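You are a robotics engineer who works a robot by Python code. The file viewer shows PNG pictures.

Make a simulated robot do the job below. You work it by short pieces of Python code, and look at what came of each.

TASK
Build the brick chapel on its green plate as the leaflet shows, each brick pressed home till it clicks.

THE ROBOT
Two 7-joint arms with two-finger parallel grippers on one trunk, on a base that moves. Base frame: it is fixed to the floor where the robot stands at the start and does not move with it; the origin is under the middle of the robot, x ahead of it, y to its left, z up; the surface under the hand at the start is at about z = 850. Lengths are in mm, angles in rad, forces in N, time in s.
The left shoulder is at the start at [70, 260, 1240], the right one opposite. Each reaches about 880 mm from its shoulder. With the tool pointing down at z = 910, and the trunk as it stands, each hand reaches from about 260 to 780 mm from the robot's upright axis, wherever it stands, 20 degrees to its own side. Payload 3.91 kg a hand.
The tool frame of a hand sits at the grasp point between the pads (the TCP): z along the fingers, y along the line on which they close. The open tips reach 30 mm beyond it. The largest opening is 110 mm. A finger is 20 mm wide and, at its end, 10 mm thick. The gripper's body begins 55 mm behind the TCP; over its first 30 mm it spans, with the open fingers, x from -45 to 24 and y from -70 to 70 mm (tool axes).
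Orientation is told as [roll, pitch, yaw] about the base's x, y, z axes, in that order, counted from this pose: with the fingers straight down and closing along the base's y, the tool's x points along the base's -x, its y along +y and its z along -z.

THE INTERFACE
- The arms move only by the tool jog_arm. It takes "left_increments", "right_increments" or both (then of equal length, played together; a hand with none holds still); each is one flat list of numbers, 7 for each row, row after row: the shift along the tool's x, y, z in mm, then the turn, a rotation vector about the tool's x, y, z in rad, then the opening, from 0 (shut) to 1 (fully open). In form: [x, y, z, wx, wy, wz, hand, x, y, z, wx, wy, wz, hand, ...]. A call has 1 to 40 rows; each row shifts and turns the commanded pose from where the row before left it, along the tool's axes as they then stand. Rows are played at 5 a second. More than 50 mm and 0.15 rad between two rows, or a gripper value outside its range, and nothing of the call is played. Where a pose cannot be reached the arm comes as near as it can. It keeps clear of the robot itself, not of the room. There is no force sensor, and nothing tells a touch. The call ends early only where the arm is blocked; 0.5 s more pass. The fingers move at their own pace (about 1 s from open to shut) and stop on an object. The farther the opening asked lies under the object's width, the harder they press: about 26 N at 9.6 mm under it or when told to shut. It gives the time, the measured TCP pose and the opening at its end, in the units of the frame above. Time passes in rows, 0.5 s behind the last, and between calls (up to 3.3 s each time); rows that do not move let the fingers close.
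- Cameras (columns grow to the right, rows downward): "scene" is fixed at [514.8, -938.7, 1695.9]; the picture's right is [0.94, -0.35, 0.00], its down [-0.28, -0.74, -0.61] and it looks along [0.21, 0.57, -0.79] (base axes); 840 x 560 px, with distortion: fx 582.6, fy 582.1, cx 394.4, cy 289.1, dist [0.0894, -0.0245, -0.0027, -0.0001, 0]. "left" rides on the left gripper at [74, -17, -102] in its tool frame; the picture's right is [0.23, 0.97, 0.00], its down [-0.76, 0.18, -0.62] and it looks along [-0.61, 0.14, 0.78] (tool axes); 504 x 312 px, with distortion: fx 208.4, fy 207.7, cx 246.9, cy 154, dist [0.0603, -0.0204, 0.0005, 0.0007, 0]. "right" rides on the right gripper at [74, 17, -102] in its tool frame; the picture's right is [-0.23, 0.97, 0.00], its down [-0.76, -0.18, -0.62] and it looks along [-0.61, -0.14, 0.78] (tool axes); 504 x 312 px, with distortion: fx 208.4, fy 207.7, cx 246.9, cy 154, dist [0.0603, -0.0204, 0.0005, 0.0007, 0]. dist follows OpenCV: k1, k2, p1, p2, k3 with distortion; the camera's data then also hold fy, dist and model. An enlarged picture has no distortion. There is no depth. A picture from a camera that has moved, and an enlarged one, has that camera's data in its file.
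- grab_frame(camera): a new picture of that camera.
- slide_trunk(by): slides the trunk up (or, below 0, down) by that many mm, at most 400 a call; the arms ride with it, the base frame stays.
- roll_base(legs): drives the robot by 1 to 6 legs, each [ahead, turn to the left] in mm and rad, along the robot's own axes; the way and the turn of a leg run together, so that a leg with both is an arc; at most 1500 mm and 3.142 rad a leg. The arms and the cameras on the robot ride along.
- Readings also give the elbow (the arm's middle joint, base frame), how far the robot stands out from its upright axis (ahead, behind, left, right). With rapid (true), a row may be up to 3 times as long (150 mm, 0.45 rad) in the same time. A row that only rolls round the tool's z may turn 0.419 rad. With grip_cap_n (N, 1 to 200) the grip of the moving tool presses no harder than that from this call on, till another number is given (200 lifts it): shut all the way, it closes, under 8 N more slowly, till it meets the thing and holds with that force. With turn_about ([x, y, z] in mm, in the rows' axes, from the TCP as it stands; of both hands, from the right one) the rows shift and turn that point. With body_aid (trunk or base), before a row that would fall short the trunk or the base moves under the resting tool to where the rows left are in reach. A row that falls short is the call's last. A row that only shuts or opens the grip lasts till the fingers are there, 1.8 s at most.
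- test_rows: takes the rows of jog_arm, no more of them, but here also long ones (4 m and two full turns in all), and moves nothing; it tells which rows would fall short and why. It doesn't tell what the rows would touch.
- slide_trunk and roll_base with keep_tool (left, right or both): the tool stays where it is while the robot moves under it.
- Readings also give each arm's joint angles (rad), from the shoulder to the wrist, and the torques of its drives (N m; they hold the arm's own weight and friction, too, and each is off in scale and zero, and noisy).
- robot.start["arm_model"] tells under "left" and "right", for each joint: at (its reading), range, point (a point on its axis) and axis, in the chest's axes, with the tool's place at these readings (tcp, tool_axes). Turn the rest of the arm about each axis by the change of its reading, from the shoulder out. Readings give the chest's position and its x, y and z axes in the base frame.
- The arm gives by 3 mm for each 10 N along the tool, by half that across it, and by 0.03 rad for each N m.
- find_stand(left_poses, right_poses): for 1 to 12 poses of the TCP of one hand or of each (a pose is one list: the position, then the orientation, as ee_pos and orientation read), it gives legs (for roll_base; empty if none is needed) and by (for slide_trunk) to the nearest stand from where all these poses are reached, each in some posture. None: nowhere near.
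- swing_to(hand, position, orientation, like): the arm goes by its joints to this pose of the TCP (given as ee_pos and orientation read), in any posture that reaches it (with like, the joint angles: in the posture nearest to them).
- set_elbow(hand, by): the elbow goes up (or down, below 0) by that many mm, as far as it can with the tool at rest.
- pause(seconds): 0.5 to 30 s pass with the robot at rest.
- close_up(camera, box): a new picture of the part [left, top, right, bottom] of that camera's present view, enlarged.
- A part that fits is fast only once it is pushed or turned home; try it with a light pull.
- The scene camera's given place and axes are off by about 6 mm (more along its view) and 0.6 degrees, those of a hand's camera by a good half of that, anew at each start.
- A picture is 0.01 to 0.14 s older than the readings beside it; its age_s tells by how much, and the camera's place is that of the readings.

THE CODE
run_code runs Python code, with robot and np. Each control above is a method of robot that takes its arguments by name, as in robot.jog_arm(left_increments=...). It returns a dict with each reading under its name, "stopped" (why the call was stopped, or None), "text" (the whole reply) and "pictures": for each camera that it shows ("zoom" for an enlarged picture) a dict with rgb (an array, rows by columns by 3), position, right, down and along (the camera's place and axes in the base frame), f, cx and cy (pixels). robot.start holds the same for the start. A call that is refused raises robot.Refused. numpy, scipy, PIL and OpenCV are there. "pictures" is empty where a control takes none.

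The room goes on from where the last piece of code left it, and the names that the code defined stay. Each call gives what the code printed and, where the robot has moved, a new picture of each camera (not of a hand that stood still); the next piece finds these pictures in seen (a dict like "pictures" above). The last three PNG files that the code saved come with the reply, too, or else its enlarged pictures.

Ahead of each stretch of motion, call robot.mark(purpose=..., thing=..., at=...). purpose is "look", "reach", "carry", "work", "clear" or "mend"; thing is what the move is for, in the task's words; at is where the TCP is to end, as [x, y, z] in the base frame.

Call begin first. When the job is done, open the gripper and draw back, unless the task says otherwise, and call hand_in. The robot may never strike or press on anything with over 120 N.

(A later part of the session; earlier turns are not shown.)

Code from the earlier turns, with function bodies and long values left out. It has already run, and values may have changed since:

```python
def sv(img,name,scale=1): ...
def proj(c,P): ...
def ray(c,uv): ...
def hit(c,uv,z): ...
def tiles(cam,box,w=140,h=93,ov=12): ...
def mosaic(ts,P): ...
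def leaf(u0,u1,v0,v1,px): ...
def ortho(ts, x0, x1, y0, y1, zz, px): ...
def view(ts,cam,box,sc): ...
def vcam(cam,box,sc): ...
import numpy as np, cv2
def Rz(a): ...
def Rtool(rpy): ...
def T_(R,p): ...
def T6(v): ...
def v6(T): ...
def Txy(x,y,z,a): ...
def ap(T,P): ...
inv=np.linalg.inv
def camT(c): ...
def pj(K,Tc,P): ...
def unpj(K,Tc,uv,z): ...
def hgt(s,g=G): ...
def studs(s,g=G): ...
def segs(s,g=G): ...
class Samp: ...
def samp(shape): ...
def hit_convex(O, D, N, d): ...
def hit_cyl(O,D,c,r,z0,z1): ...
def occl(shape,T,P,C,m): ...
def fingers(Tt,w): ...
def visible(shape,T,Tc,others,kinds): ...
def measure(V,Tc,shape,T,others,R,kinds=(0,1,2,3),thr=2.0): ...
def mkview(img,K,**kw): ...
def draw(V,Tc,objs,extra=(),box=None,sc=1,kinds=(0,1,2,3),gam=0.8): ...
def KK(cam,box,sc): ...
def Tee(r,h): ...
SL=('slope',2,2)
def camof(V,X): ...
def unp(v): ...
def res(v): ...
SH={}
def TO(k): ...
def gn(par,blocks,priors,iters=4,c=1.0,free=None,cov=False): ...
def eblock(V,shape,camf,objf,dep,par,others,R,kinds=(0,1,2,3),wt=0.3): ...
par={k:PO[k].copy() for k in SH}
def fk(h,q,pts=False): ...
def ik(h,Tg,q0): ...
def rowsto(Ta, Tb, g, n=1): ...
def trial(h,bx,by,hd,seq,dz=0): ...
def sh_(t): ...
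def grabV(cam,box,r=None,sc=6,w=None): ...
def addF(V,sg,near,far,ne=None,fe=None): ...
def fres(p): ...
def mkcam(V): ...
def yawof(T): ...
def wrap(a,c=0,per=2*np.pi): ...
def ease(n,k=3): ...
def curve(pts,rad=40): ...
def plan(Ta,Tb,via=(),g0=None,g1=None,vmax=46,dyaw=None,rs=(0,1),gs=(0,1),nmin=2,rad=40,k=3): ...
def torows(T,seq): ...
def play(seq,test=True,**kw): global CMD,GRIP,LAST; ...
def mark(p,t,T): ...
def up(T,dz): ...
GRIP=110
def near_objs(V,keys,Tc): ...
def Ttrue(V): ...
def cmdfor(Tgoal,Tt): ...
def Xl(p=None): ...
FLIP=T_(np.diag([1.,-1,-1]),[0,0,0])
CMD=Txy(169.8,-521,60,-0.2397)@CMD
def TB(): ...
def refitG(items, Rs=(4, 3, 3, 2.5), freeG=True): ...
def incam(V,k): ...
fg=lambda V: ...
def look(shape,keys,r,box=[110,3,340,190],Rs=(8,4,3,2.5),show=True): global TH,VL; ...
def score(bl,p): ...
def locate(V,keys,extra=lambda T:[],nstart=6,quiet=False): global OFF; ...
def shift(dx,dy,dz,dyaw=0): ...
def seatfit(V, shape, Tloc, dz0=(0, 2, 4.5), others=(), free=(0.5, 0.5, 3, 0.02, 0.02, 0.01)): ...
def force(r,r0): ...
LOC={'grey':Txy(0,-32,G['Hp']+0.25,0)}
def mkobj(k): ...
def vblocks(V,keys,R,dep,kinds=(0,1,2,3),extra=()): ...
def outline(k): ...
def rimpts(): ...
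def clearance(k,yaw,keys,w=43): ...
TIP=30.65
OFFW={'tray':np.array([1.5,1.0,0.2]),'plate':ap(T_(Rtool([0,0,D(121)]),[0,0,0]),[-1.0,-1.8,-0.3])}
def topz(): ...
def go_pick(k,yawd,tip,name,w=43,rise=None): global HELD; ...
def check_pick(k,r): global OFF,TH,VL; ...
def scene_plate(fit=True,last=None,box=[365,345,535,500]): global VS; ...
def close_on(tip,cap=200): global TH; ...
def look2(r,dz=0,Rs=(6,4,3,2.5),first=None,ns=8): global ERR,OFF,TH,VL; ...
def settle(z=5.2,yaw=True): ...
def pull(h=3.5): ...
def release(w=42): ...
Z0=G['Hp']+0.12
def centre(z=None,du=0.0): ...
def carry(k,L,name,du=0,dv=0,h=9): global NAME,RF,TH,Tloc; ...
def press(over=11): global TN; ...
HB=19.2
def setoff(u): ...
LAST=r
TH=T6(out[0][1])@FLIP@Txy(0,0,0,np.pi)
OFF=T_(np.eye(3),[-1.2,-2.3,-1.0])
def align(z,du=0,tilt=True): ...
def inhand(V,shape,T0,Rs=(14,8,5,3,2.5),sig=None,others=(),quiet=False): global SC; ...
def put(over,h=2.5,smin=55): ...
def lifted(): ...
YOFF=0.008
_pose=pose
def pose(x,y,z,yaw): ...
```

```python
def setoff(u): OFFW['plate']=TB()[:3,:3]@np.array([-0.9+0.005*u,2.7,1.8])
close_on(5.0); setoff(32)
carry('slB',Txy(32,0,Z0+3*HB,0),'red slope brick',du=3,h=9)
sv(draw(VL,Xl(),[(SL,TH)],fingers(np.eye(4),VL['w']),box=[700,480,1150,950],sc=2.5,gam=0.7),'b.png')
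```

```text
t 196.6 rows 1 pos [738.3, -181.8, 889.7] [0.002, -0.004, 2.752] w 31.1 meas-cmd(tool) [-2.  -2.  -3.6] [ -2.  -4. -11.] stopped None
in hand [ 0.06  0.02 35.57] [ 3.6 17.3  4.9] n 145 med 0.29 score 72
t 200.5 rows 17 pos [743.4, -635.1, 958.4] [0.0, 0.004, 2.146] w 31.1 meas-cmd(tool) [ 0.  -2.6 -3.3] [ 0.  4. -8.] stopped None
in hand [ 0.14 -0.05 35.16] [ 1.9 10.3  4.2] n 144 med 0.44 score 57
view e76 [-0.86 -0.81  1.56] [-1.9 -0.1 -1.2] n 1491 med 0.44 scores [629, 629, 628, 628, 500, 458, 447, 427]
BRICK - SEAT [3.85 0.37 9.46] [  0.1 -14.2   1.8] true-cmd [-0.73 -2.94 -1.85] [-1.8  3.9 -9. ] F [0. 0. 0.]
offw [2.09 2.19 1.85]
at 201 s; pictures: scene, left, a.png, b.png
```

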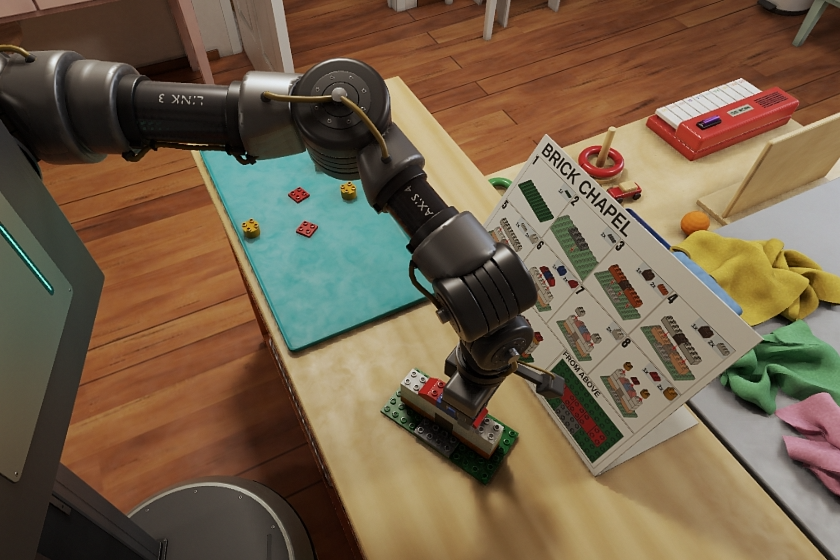

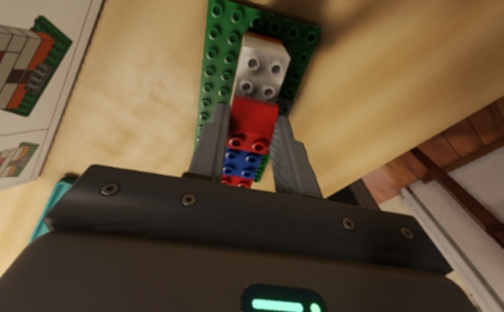

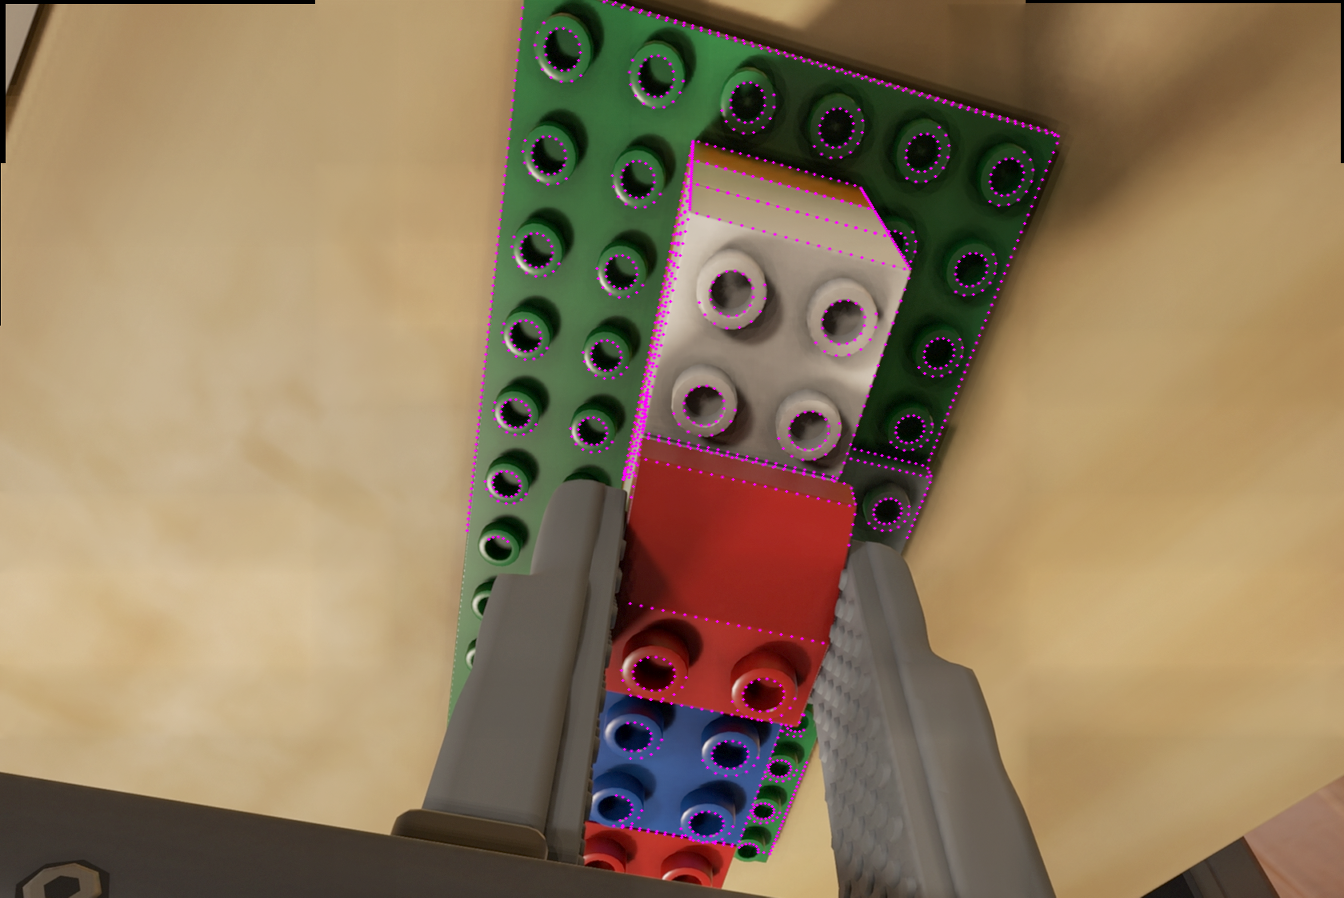

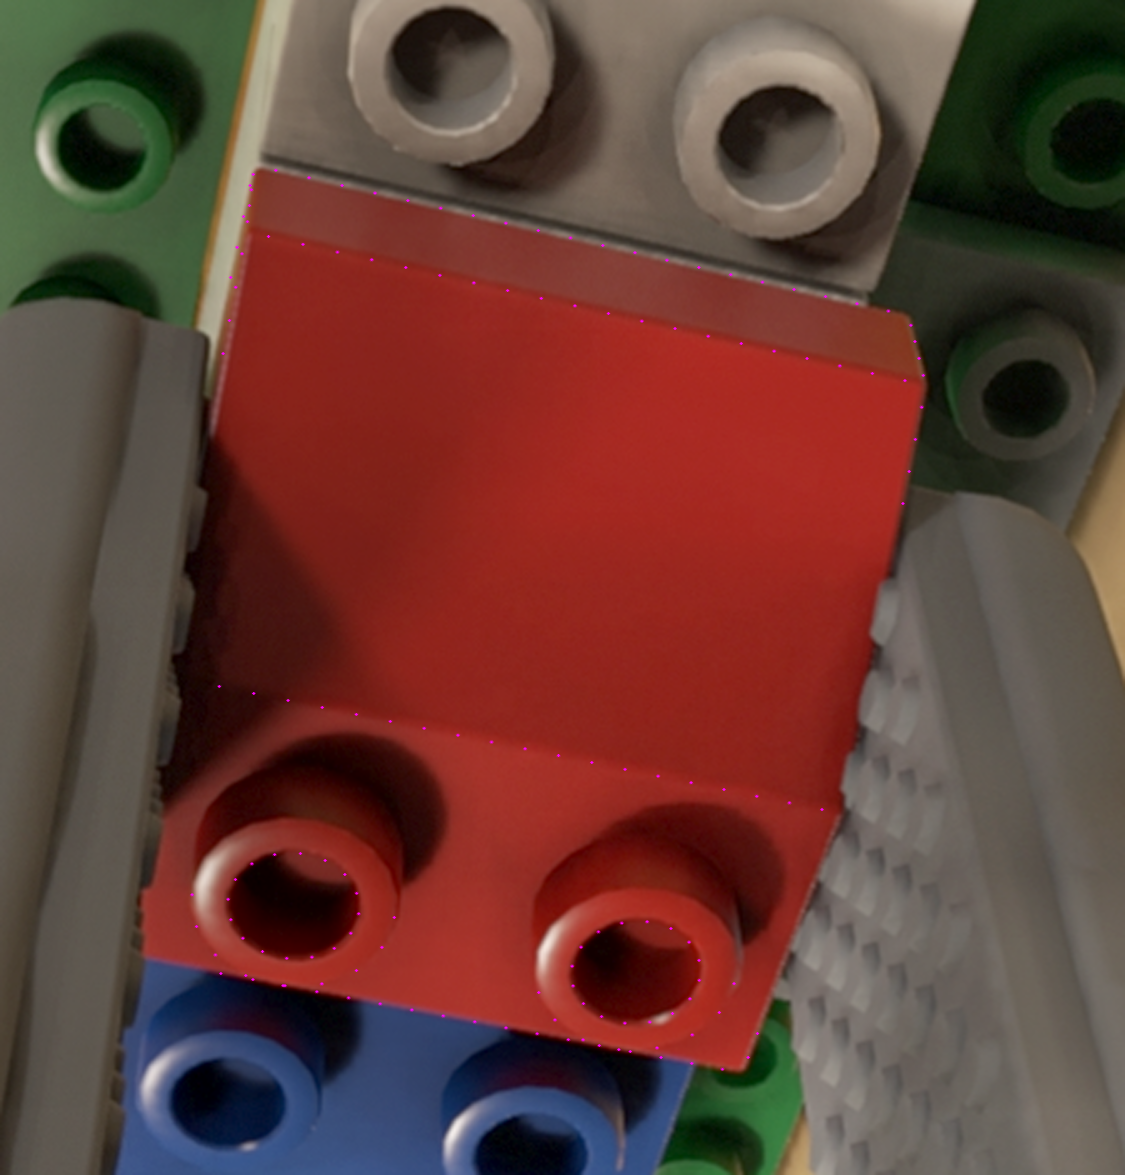

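```python
align(6.5,0.15)
assert np.hypot(*ERR[:2])<1.2 and SC>50
press(9.5)
assert abs(ERR[2])<0.7 and np.hypot(*ERR[:2])<0.5, 'not home'
z=ERR[2]; pull(3); lifted()
```

```text
t 202.0 rows 2 pos [740.6, -632.9, 953.3] [-0.003, -0.014, 2.148] w 31.0 meas-cmd(tool) [-0.1 -1.8 -1.2] [  3.   0. -10.] stopped None
in hand [ 0.1  -0.05 35.2 ] [1.9 8.5 4.2] n 145 med 0.35 score 59
view e77 [-0.95 -1.33 -0.07] [-2.4  1.   0.6] n 1489 med 0.42 scores [628, 626, 612, 452, 452, 448, 389, 244]
BRICK - SEAT [-0.41  0.28  5.87] [2.4 4.6 1.9] true-cmd [-1.18 -3.13 -1.25] [ 0.5  1.2 -9.2] F [-0.9 -0.2  0.6]
t 204.2 rows 8 pos [739.3, -632.0, 948.6] [-0.003, -0.007, 2.147] w 31.1 meas-cmd(tool) [ -2.2  -1.4 -11.8] [ 3.  7. -9.] stopped None
in hand [ 0.04 -0.04 35.25] [2.  7.1 4.2] n 146 med 0.5 score 59
view e78 [ 0.43 -1.69  1.24] [-2.5  2.7 -0.7] n 1395 med 0.45 scores [578, 577, 577, 577, 576, 472, 453, 275, 271, 160]
BRICK - SEAT [-0.18 -0.03 -0.21] [ 2.4 -2.8  2.3] true-cmd [ -1.73  -3.11 -10.59] [ 0.4  9.9 -9.6] F [ -1.4   0.6 -18.9]
t 205.3 rows 3 pos [740.9, -632.2, 950.9] [-0.001, -0.013, 2.147] w 31.0 meas-cmd(tool) [-1.  -2.7 -1.6] [ 1.  1. -9.] stopped None
hand rose by (reading) 2.3
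in hand [ 0.03 -0.04 35.24] [2.  7.2 4.2] n 146 med 0.46 score 59
view e79 [-0.47 -0.47  3.52] [-0.7  5.4 -0.4] n 1393 med 0.45 scores [573, 571, 564, 459, 409, 321, 270, 262]
BRICK - SEAT [-0.2  -0.02 -0.18] [2.4 0.4 1.9] true-cmd [-1.45 -3.13  1.89] [ 0.3  6.6 -9.2] F [-0.4  0.9  2. ]
plate lifted by 2.9 [-0.174  0.444 -0.002]
at 205 s; pictures: scene, left, a.png
```

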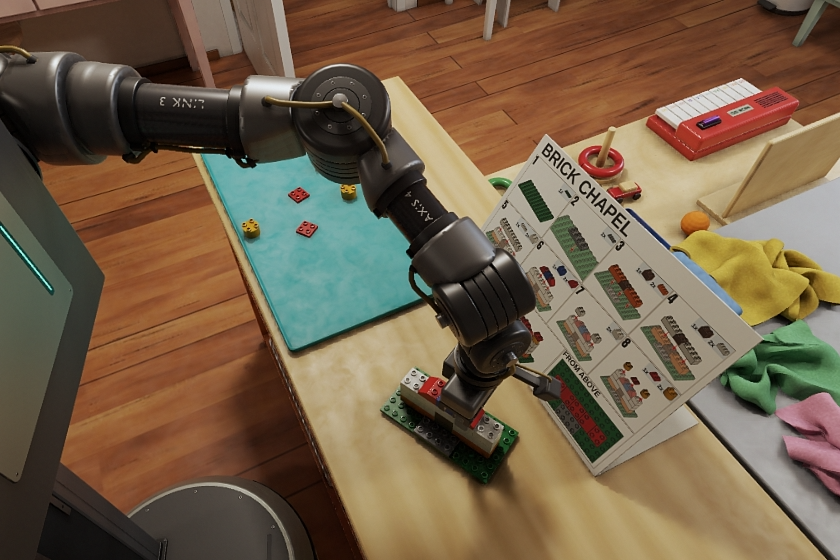

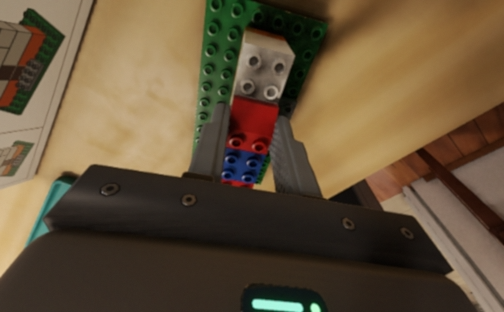

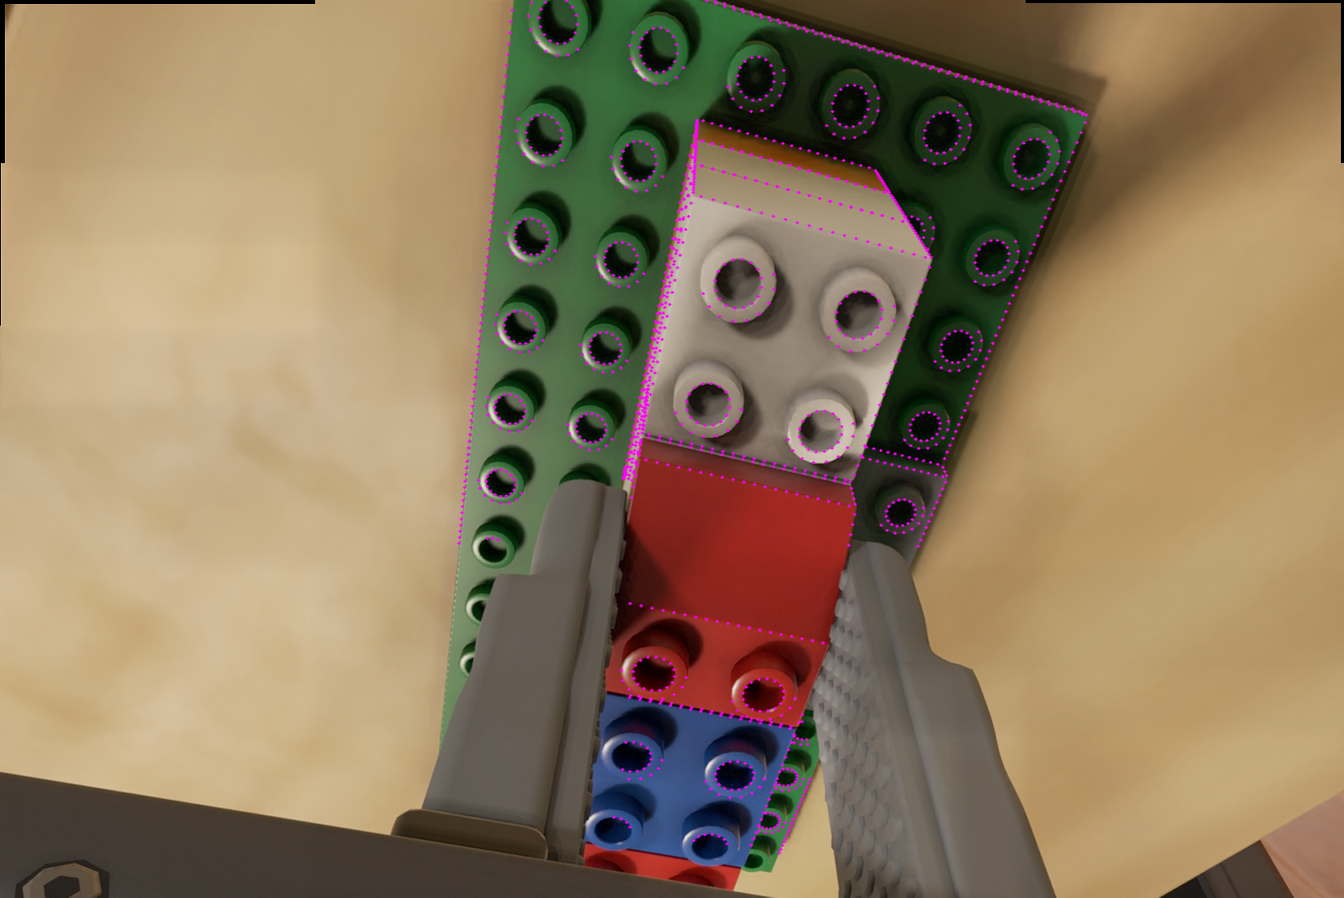

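```python
release()
go_pick('w22b',157.5,6,'white 2x2 brick')
scene_plate(last='slB')
```

```text
t 206.3 rows 3 pos [739.8, -632.5, 949.0] [-0.001, -0.013, 2.147] w 41.8 meas-cmd(tool) [-1.3 -1.6 -2.9] [ 1.  1. -9.] stopped None
t 211.2 rows 21 pos [708.1, 33.2, 891.4] [0.001, 0.004, 2.747] w 41.8 meas-cmd(tool) [-3.8 -0.6 -4. ] [-1.  4. -6.] stopped None
view e80 [-0.38 -0.9   0.69] [-1.6 -2.8  0.6] n 553 med 0.39 scores [256, 256, 256, 77, 69, 65]
in hand [ 2.79 -0.98 36.95] [ 3.7  0.2 -2.4] n 255 med 0.38 score 127
offw [-3.24  2.94  3.34] tip over floor 6.3
plate [ 723.583 -604.251   -1.   ] moved [-0.188  0.258  0.   ] med 0.35
piece - seat [ 0.02  0.01 -0.24] [-0.5  1.7  0.4] score 133 sd z 0.25
at 211 s; pictures: scene, left, a.png, b.png
```

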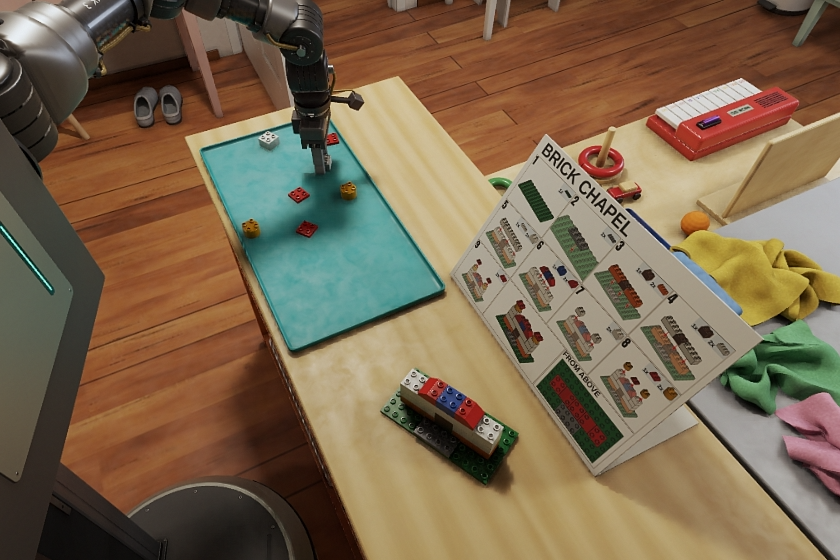

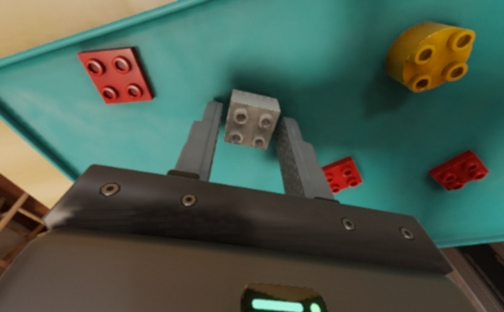

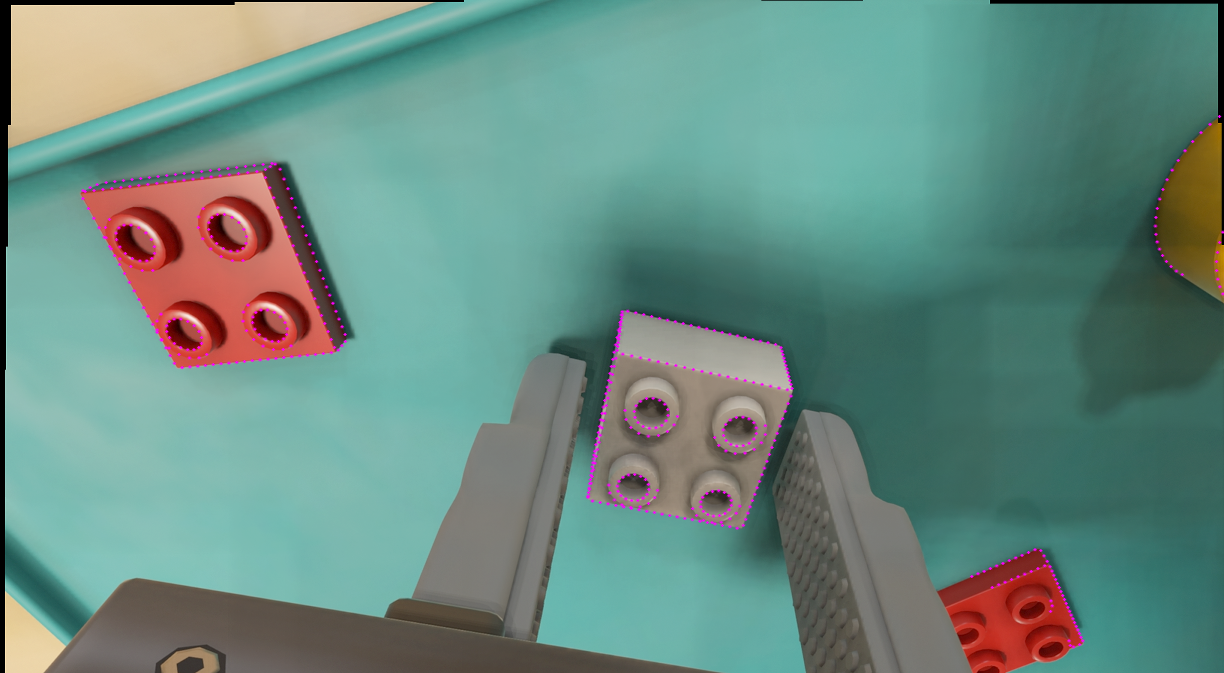

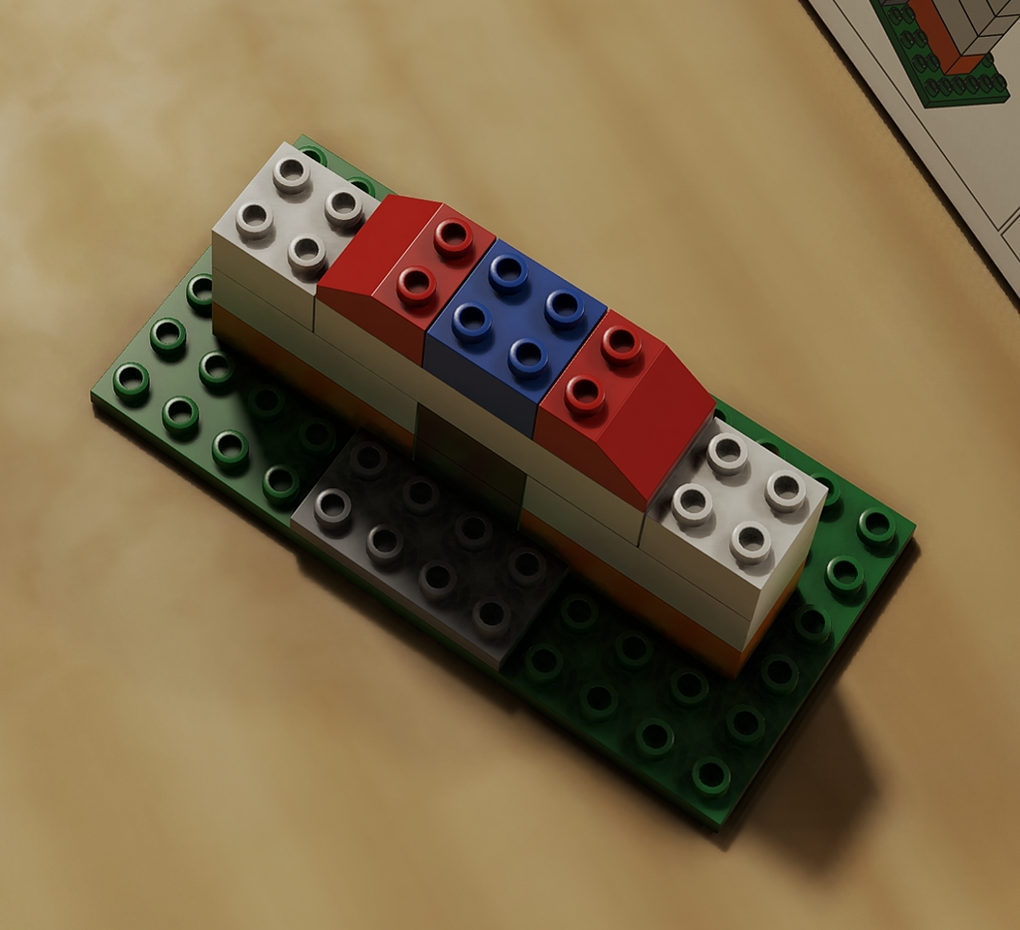

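```python
def trayoff(k): OFFW['tray']=np.array([0.9-0.0075*(par[k][1]+521),-1.3+0.0075*(par[k][0]-170),3.2])
close_on(6.3); setoff(-64)
carry('w22b',Txy(-64,0,Z0+3*HB,0),'white 2x2 brick',du=-1.0,h=10)
put(9.5,h=2.5); lifted()
```

```text
t 212.4 rows 2 pos [710.8, 35.2, 890.6] [0.002, 0.004, 2.747] w 30.5 meas-cmd(tool) [-4.8 -2.5 -3.2] [-2.  4. -6.] stopped None
in hand [ 0.64 -0.04 36.85] [ 2.6 -0.2  5.1] n 192 med 0.37 score 88
t 216.8 rows 20 pos [689.3, -550.3, 960.4] [0.002, 0.001, 2.142] w 30.5 meas-cmd(tool) [ 0.5 -3.  -3. ] [-2.  1. -3.] stopped None
in hand [ 0.58 -0.09 40.47] [ 2.3 -1.3  5.3] n 190 med 0.34 score 85
view e81 [-1.99  1.23  2.43] [22.6  0.1  3.7] n 1171 med 0.82 scores [399, 398, 396, 377, 377, 347, 253, 230]
BRICK - SEAT [-1.53  0.16  4.99] [22.9  0.2 -7.7] true-cmd [-1.74 -1.88 -0.4 ] [20.6  1.1 -0.5] F [0. 0. 0.]
offw [0.65 2.48 0.4 ]
t 218.7 rows 2 pos [688.3, -550.1, 960.4] [0.001, -0.001, 2.143] w 30.5 meas-cmd(tool) [-1.8 -2.4 -1.5] [-1. -1. -4.] stopped None
in hand [ 0.49 -0.05 40.6 ] [ 2.  -1.8  6. ] n 189 med 0.32 score 87
view e82 [-0.44 -1.12  0.51] [-1.8  0.4 -2. ] n 1192 med 0.48 scores [521, 518, 427, 426, 423, 393, 348, 337]
BRICK - SEAT [-0.6   0.64  6.97] [-0.8  2.4 -2.7] true-cmd [-2.29 -3.51 -1.01] [-2.8 -0.6 -6.2] F [-0.6  1.3  1.4]
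t 220.3 rows 8 pos [686.7, -550.9, 953.9] [-0.003, 0.0, 2.145] w 30.5 meas-cmd(tool) [ -2.6  -1.2 -11.5] [ 3. -0. -6.] stopped None
in hand [ 0.43 -0.05 40.62] [ 2.  -2.8  6.6] n 169 med 0.39 score 79
view e83 [ 0.16 -2.15  1.37] [-2.8  0.9 -0.1] n 1185 med 0.54 scores [477, 475, 421, 419, 419, 416, 291, 134, 127, 81]
BRICK - SEAT [-0.21  0.01 -0.4 ] [ 2.3  1.9 -3.2] true-cmd [ -2.49  -3.4  -10.13] [ 0.2  0.9 -6.3] F [  0.1  -2.9 -21.4]
t 221.4 rows 3 pos [688.8, -552.8, 955.8] [0.0, -0.004, 2.143] w 30.5 meas-cmd(tool) [ 0.1 -2.  -1.4] [-0. -4. -4.] stopped None
hand rose by (reading) 1.9
in hand [ 0.42 -0.05 40.62] [ 2.  -3.1  6.8] n 169 med 0.38 score 78
view e84 [-2.73 -1.48  3.25] [-1.   7.8 -2.2] n 1182 med 0.51 scores [493, 418, 416, 405, 383, 362, 361, 91]
BRICK - SEAT [-0.25  0.03 -0.38] [ 1.  -0.7 -3.3] true-cmd [-2.64 -3.47  1.85] [-1.   3.8 -6.4] F [-0.5  0.3  3. ]
plate lifted by 2.1 [-0.541 -1.137 -0.004]
at 221 s; pictures: scene, left, a.png
```

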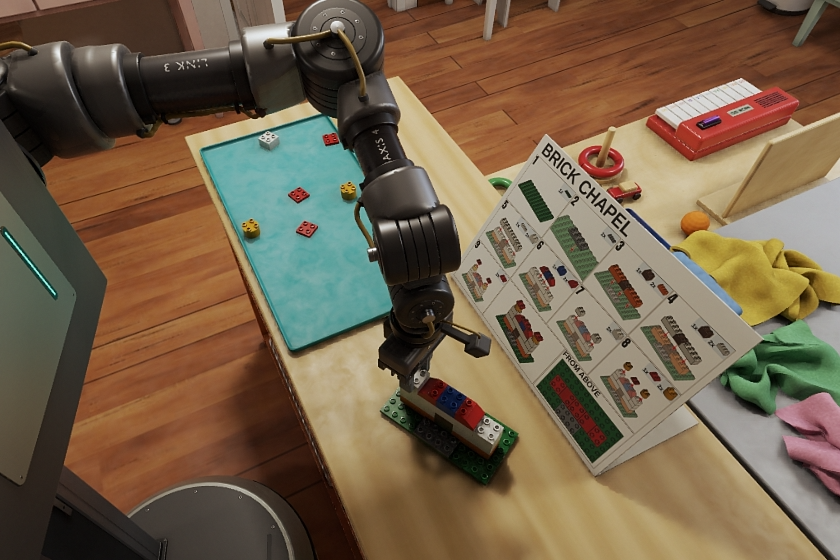

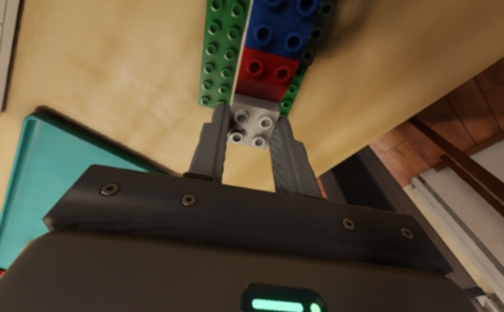

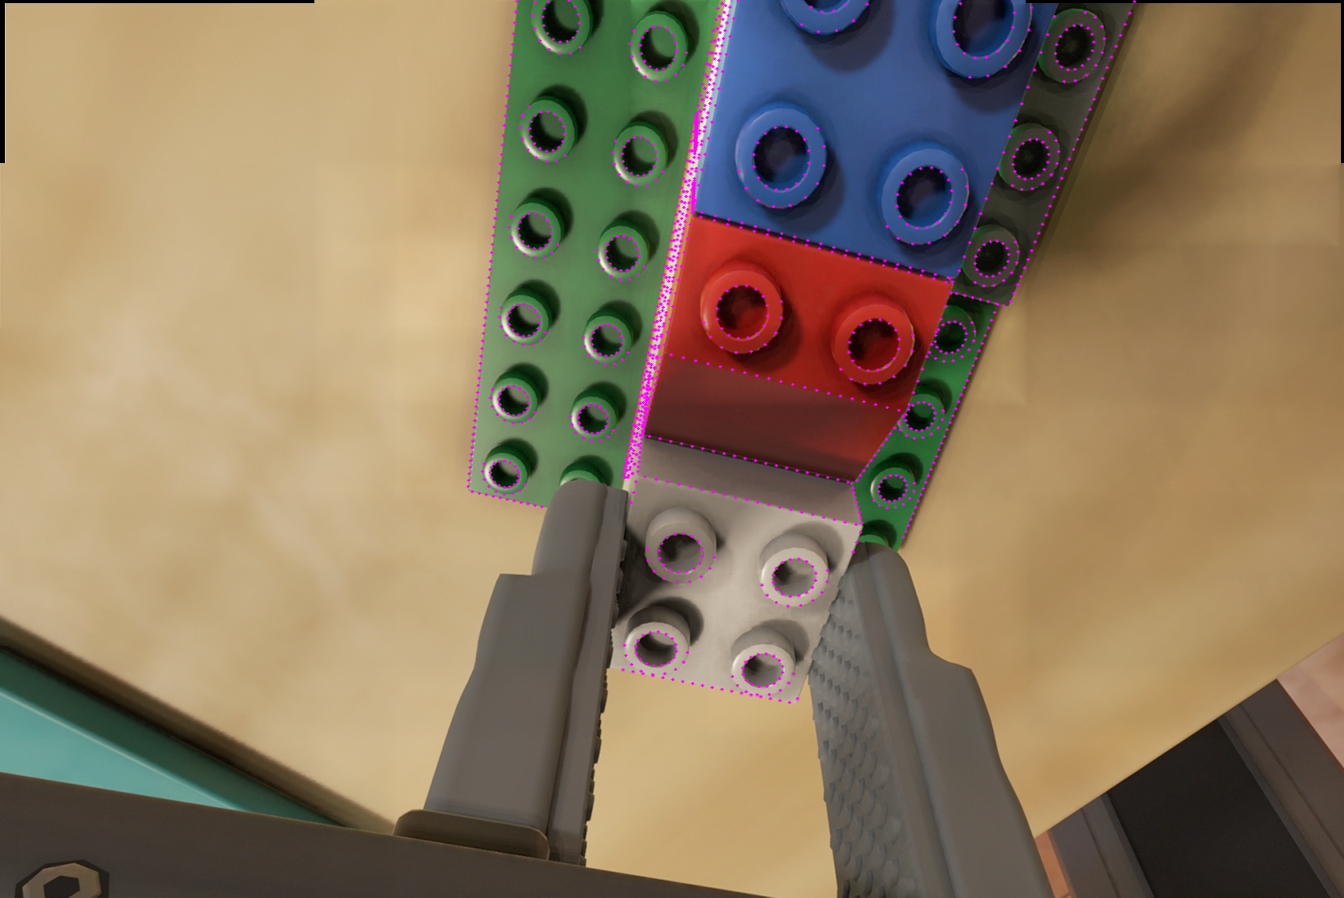

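```python
def close_on(tip,cap=200,tol=(1,1.5,0.5)):
    global TH,LAST
    d=np.r_[TH[0,3],TH[1,3],TH[2,3]-TIP-tip]; seq=[]; T=CMD
    if (abs(d)>tol).any():
        T=CMD@T_(np.eye(3),d); seq.append((T,GRIP)); TH=T_(np.eye(3),-d)@TH
    play(seq+[(T,0)],grip_cap_n=cap); LAST=robot.pause(seconds=0.6); print('w',LAST['left_grip_width'])
    TH[1,3]=-0.1
_locate=locate
def locate(V,keys,extra=lambda T:[],nstart=6):
    global OFF
    o=OFF.copy(); bl=_locate(V,keys,extra,nstart)
    if 'base' in keys and np.median(abs(np.concatenate([b[0](par) for b in bl])))>0.63:
        OFF=o; bl=_locate(V,keys,extra,24)
        assert np.median(abs(np.concatenate([b[0](par) for b in bl])))<0.7,'poor view fit'
    return bl
release(); trayoff('w22a')
go_pick('w22a',123.6,5.5,'white 2x2 brick')
scene_plate(last='w22b')
```

```text
t 222.4 rows 3 pos [688.8, -552.1, 953.4] [0.0, 0.002, 2.143] w 41.5 meas-cmd(tool) [-0.5 -2.4 -1.7] [ 0.  2. -4.] stopped None
t 227.4 rows 22 pos [621.3, 146.5, 889.6] [0.001, -0.001, 2.154] w 42.7 meas-cmd(tool) [-3.3  1.8 -2.6] [-1. -1. -5.] stopped None
view e85 [ 0.63 -0.79 -0.08] [ 0.3 -1.9  1.4] n 253 med 0.38 scores [132, 132, 132, 131, 131, 37]
in hand [-1.18  1.28 35.61] [ 0.6  3.3 -4.5] n 253 med 0.37 score 132
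offw [-2.32  1.72  2.66] tip over floor 4.96
plate [ 723.542 -605.623   -1.   ] moved [-0.041 -1.372 -0.   ] med 0.36
piece - seat [-0.05 -0.03  0.16] [ 0.1 -2.5  0. ] score 134 sd z 0.23
at 227 s; pictures: scene, left, a.png, b.png
```

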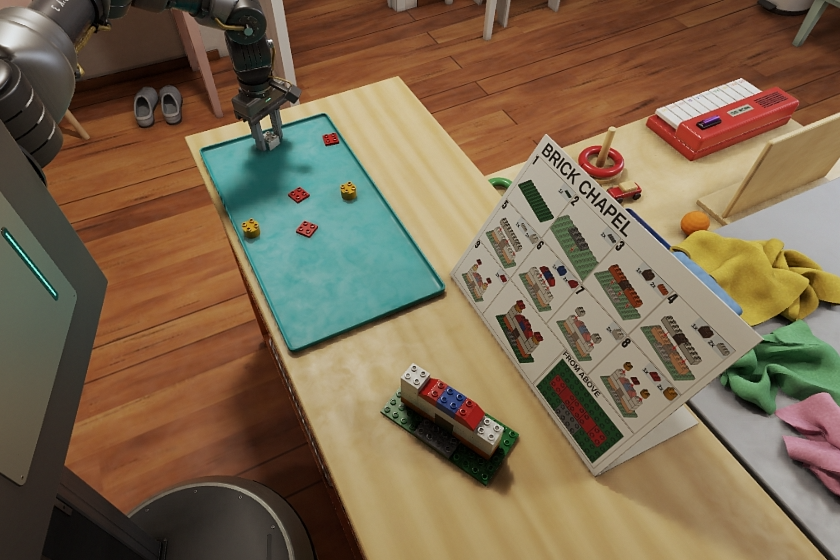

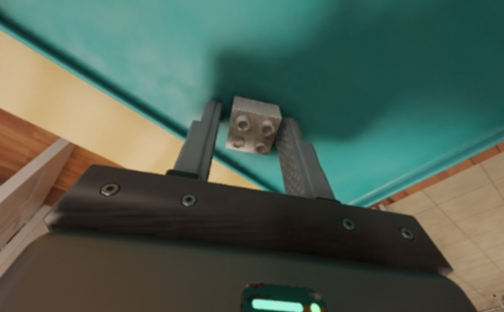

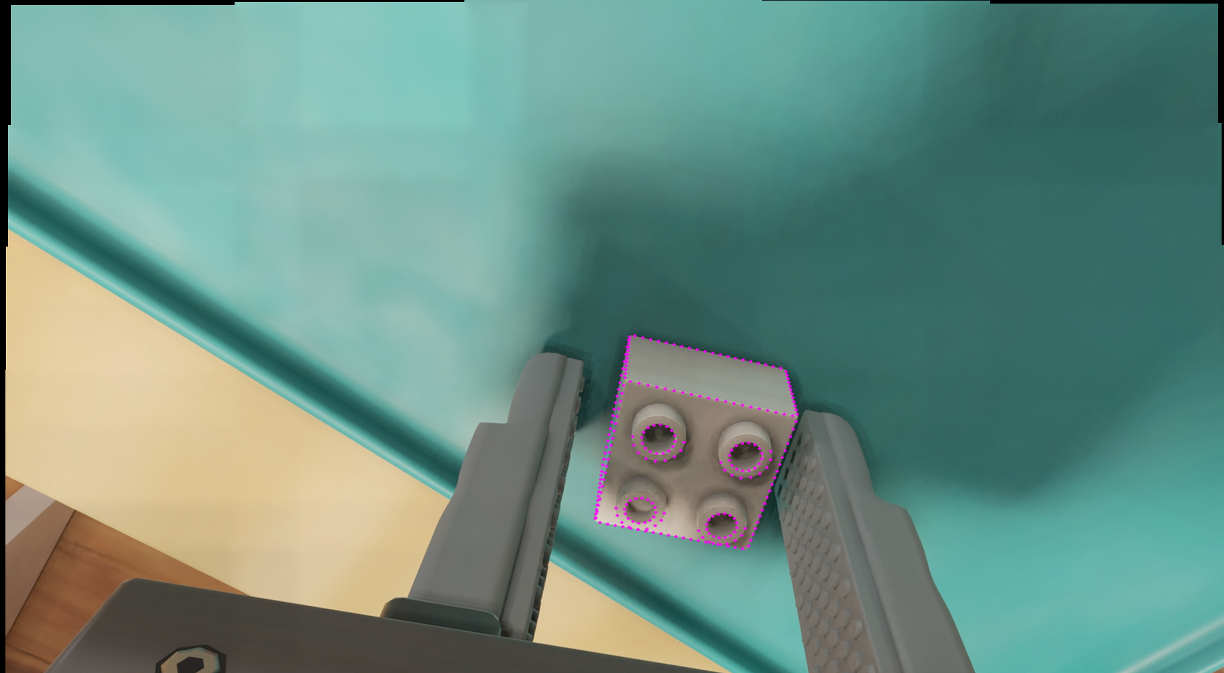

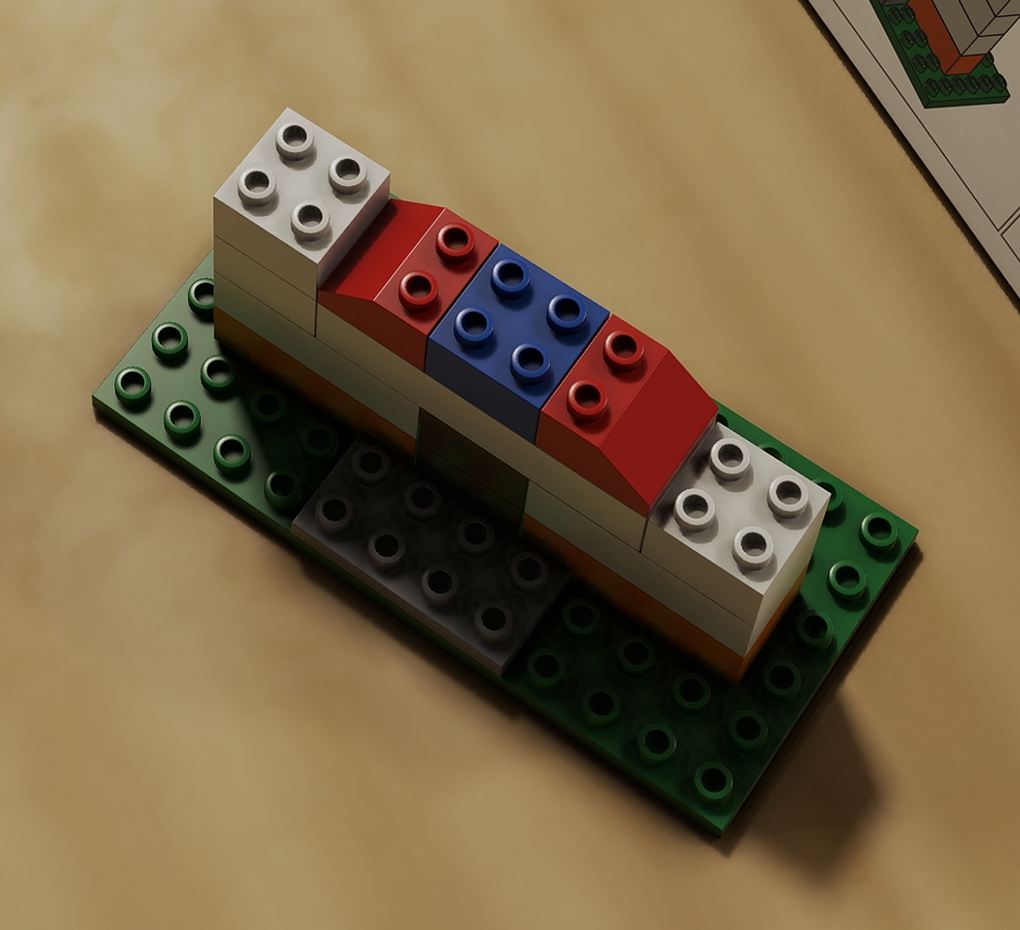

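```python
def setoff(u): OFFW['plate']=TB()[:3,:3]@np.array([-1.4+0.005*u,3.0,1.4])
close_on(5.2); setoff(64)
carry('w22a',Txy(64,0,Z0+3*HB,0),'white 2x2 brick',du=1.2,h=10.5)
put(9.5,h=2.5); lifted()
```

```text
t 228.4 rows 2 pos [620.6, 146.8, 890.1] [0.001, -0.001, 2.154] w 30.7 meas-cmd(tool) [-2.8  0.9 -2.8] [-1. -1. -5.] stopped None
w 30.7
in hand [-0.55 -0.07 35.56] [1.8 2.4 1.8] n 192 med 0.36 score 89
t 234.6 rows 25 pos [757.5, -661.1, 958.5] [-0.002, -0.004, 2.144] w 30.7 meas-cmd(tool) [-1.9 -1.6 -1.5] [ 2. -4. -9.] stopped None
in hand [-0.42 -0.09 35.4 ] [0.8 1.4 1.2] n 186 med 0.39 score 86
view e86 [-0.87 -1.53  0.43] [-3.   1.6 -0.5] n 1054 med 0.4 scores [467, 466, 465, 460, 457, 456, 217, 170]
BRICK - SEAT [ 0.62 -1.25  9.85] [-0.2  0.9  2. ] true-cmd [-1.81 -1.69 -0.59] [-1.  -2.4 -9.4] F [0. 0. 0.]
offw [0.46 2.43 0.59]
t 236.3 rows 2 pos [757.8, -662.2, 954.7] [-0.002, -0.004, 2.144] w 30.7 meas-cmd(tool) [-0.3 -0.  -1.1] [ 2. -4. -9.] stopped None
in hand [-0.49 -0.06 35.51] [ 0.3 -0.6  3.2] n 188 med 0.4 score 81
view e87 [-1.79 -2.28  0.34] [-3.1  1.3 -0.5] n 1023 med 0.37 scores [461, 460, 459, 351, 350, 346, 187, 75]
BRICK - SEAT [-0.26  0.57  6.54] [-0.8  3.2 -0. ] true-cmd [-2.09 -2.29 -0.74] [-1.1 -2.6 -9.4] F [-1.2 -1.  -1.3]
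t 238.0 rows 8 pos [757.2, -660.4, 947.7] [-0.003, 0.001, 2.144] w 30.7 meas-cmd(tool) [ -2.4  -1.1 -10.1] [ 3.  1. -9.] stopped None
in hand [-0.45 -0.09 35.4 ] [0.4 0.8 2.3] n 188 med 0.41 score 77
view e88 [ 0.32 -1.31 -0.16] [-3.  -0.6 -1.4] n 915 med 0.38 scores [401, 399, 399, 398, 397, 397, 168, 162, 154, 106]
BRICK - SEAT [0.16 0.14 0.14] [ 0.3 -1.3  1.8] true-cmd [ -2.08  -2.36 -10.28] [ -0.    0.4 -10.3] F [ -0.3  -0.5 -20.8]
t 239.1 rows 3 pos [759.2, -660.9, 951.1] [-0.001, 0.001, 2.144] w 30.7 meas-cmd(tool) [-0.9 -2.5 -1.5] [ 1.  1. -9.] stopped None
hand rose by (reading) 3.4
in hand [-0.41 -0.09 35.35] [0.3 1.3 2.1] n 190 med 0.44 score 78
view e89 [-0.92  0.2   3.22] [ 0.6 -8.6 -0.7] n 912 med 0.44 scores [405, 405, 405, 404, 404, 404, 404, 403]
BRICK - SEAT [0.18 0.1  0.21] [1.9 6.3 1.3] true-cmd [-1.81 -2.28  1.71] [ 1.6 -7.6 -9.6] F [-0.4  0.2  1.5]
plate lifted by 2.8 [ 0.712 -1.535  0.003]
at 239 s; pictures: scene, left, a.png
```

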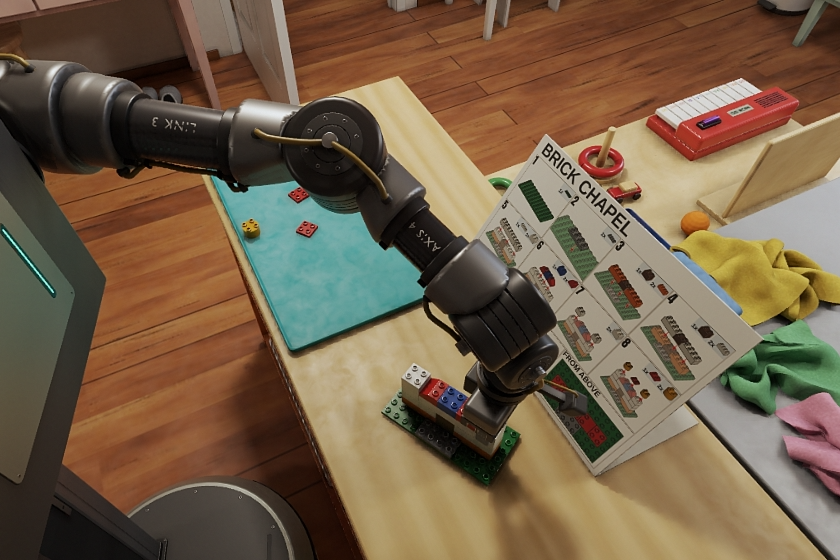

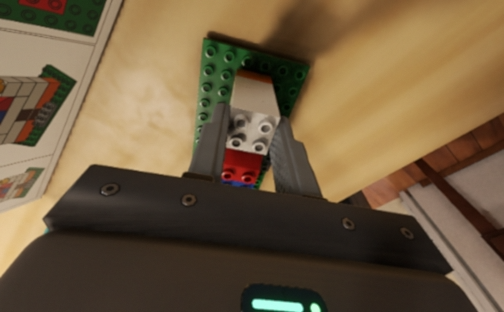

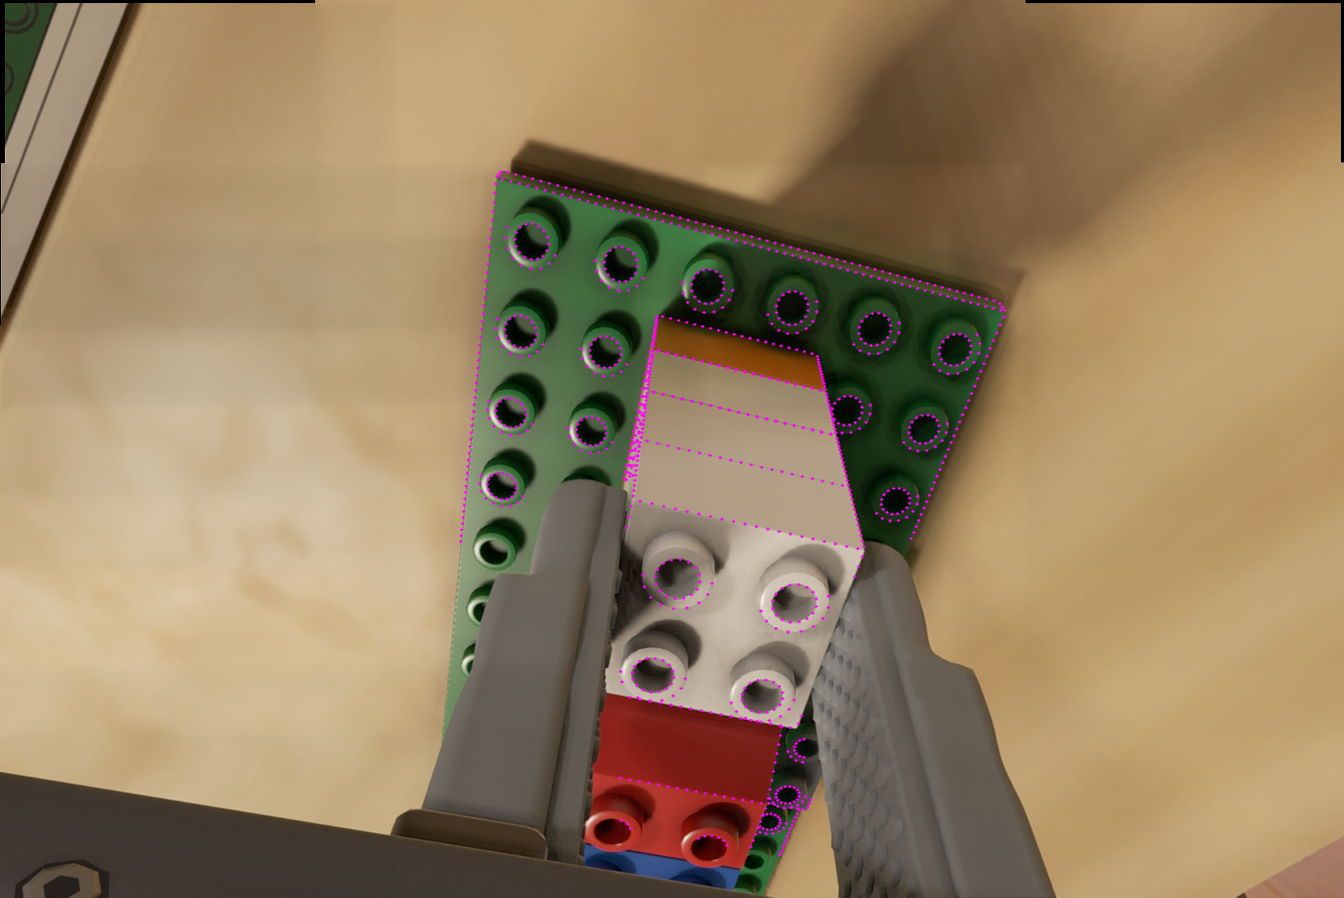

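```python
def trayoff(k): OFFW['tray']=np.array([1.2-0.0065*(par[k][1]+521),-1.3+0.0075*(par[k][0]-170),3.0])
_check=check_pick
def check_pick(k,r):
    global LAST
    if SH[k][0] in('plate','round'): r=LAST=robot.pause(seconds=0.9)
    return _check(k,r)
release(); trayoff('rp3')
go_pick('rp3',132.4,4,'red 2x2 plate',w=42)
scene_plate(last='w22a')
```

```text
t 240.1 rows 3 pos [759.1, -661.6, 947.7] [-0.002, -0.006, 2.145] w 41.7 meas-cmd(tool) [-0.4 -2.  -0.8] [  2.  -6. -10.] stopped None
t 244.2 rows 18 pos [626.6, -135.6, 887.8] [0.0, 0.004, 2.304] w 41.7 meas-cmd(tool) [-2.5  1.1 -2.1] [ 0.  4. -2.] stopped None
view e90 [-0.22 -0.35  0.67] [ 2.2 -0.6  0.3] n 262 med 0.37 scores [113, 113, 113, 113, 52, 40]
in hand [ 0.28 -1.18 32.92] [-2.7 -4.4 -5.4] n 224 med 0.33 score 95
offw [-2.53  1.62  1.3 ] tip over floor 2.27
plate [ 724.622 -606.412   -1.   ] moved [ 1.08  -0.789 -0.   ] med 0.41
piece - seat [ 0.09  0.03 -0.15] [0.  3.5 0.3] score 149 sd z 0.25
at 245 s; pictures: scene, left, a.png, b.png
```

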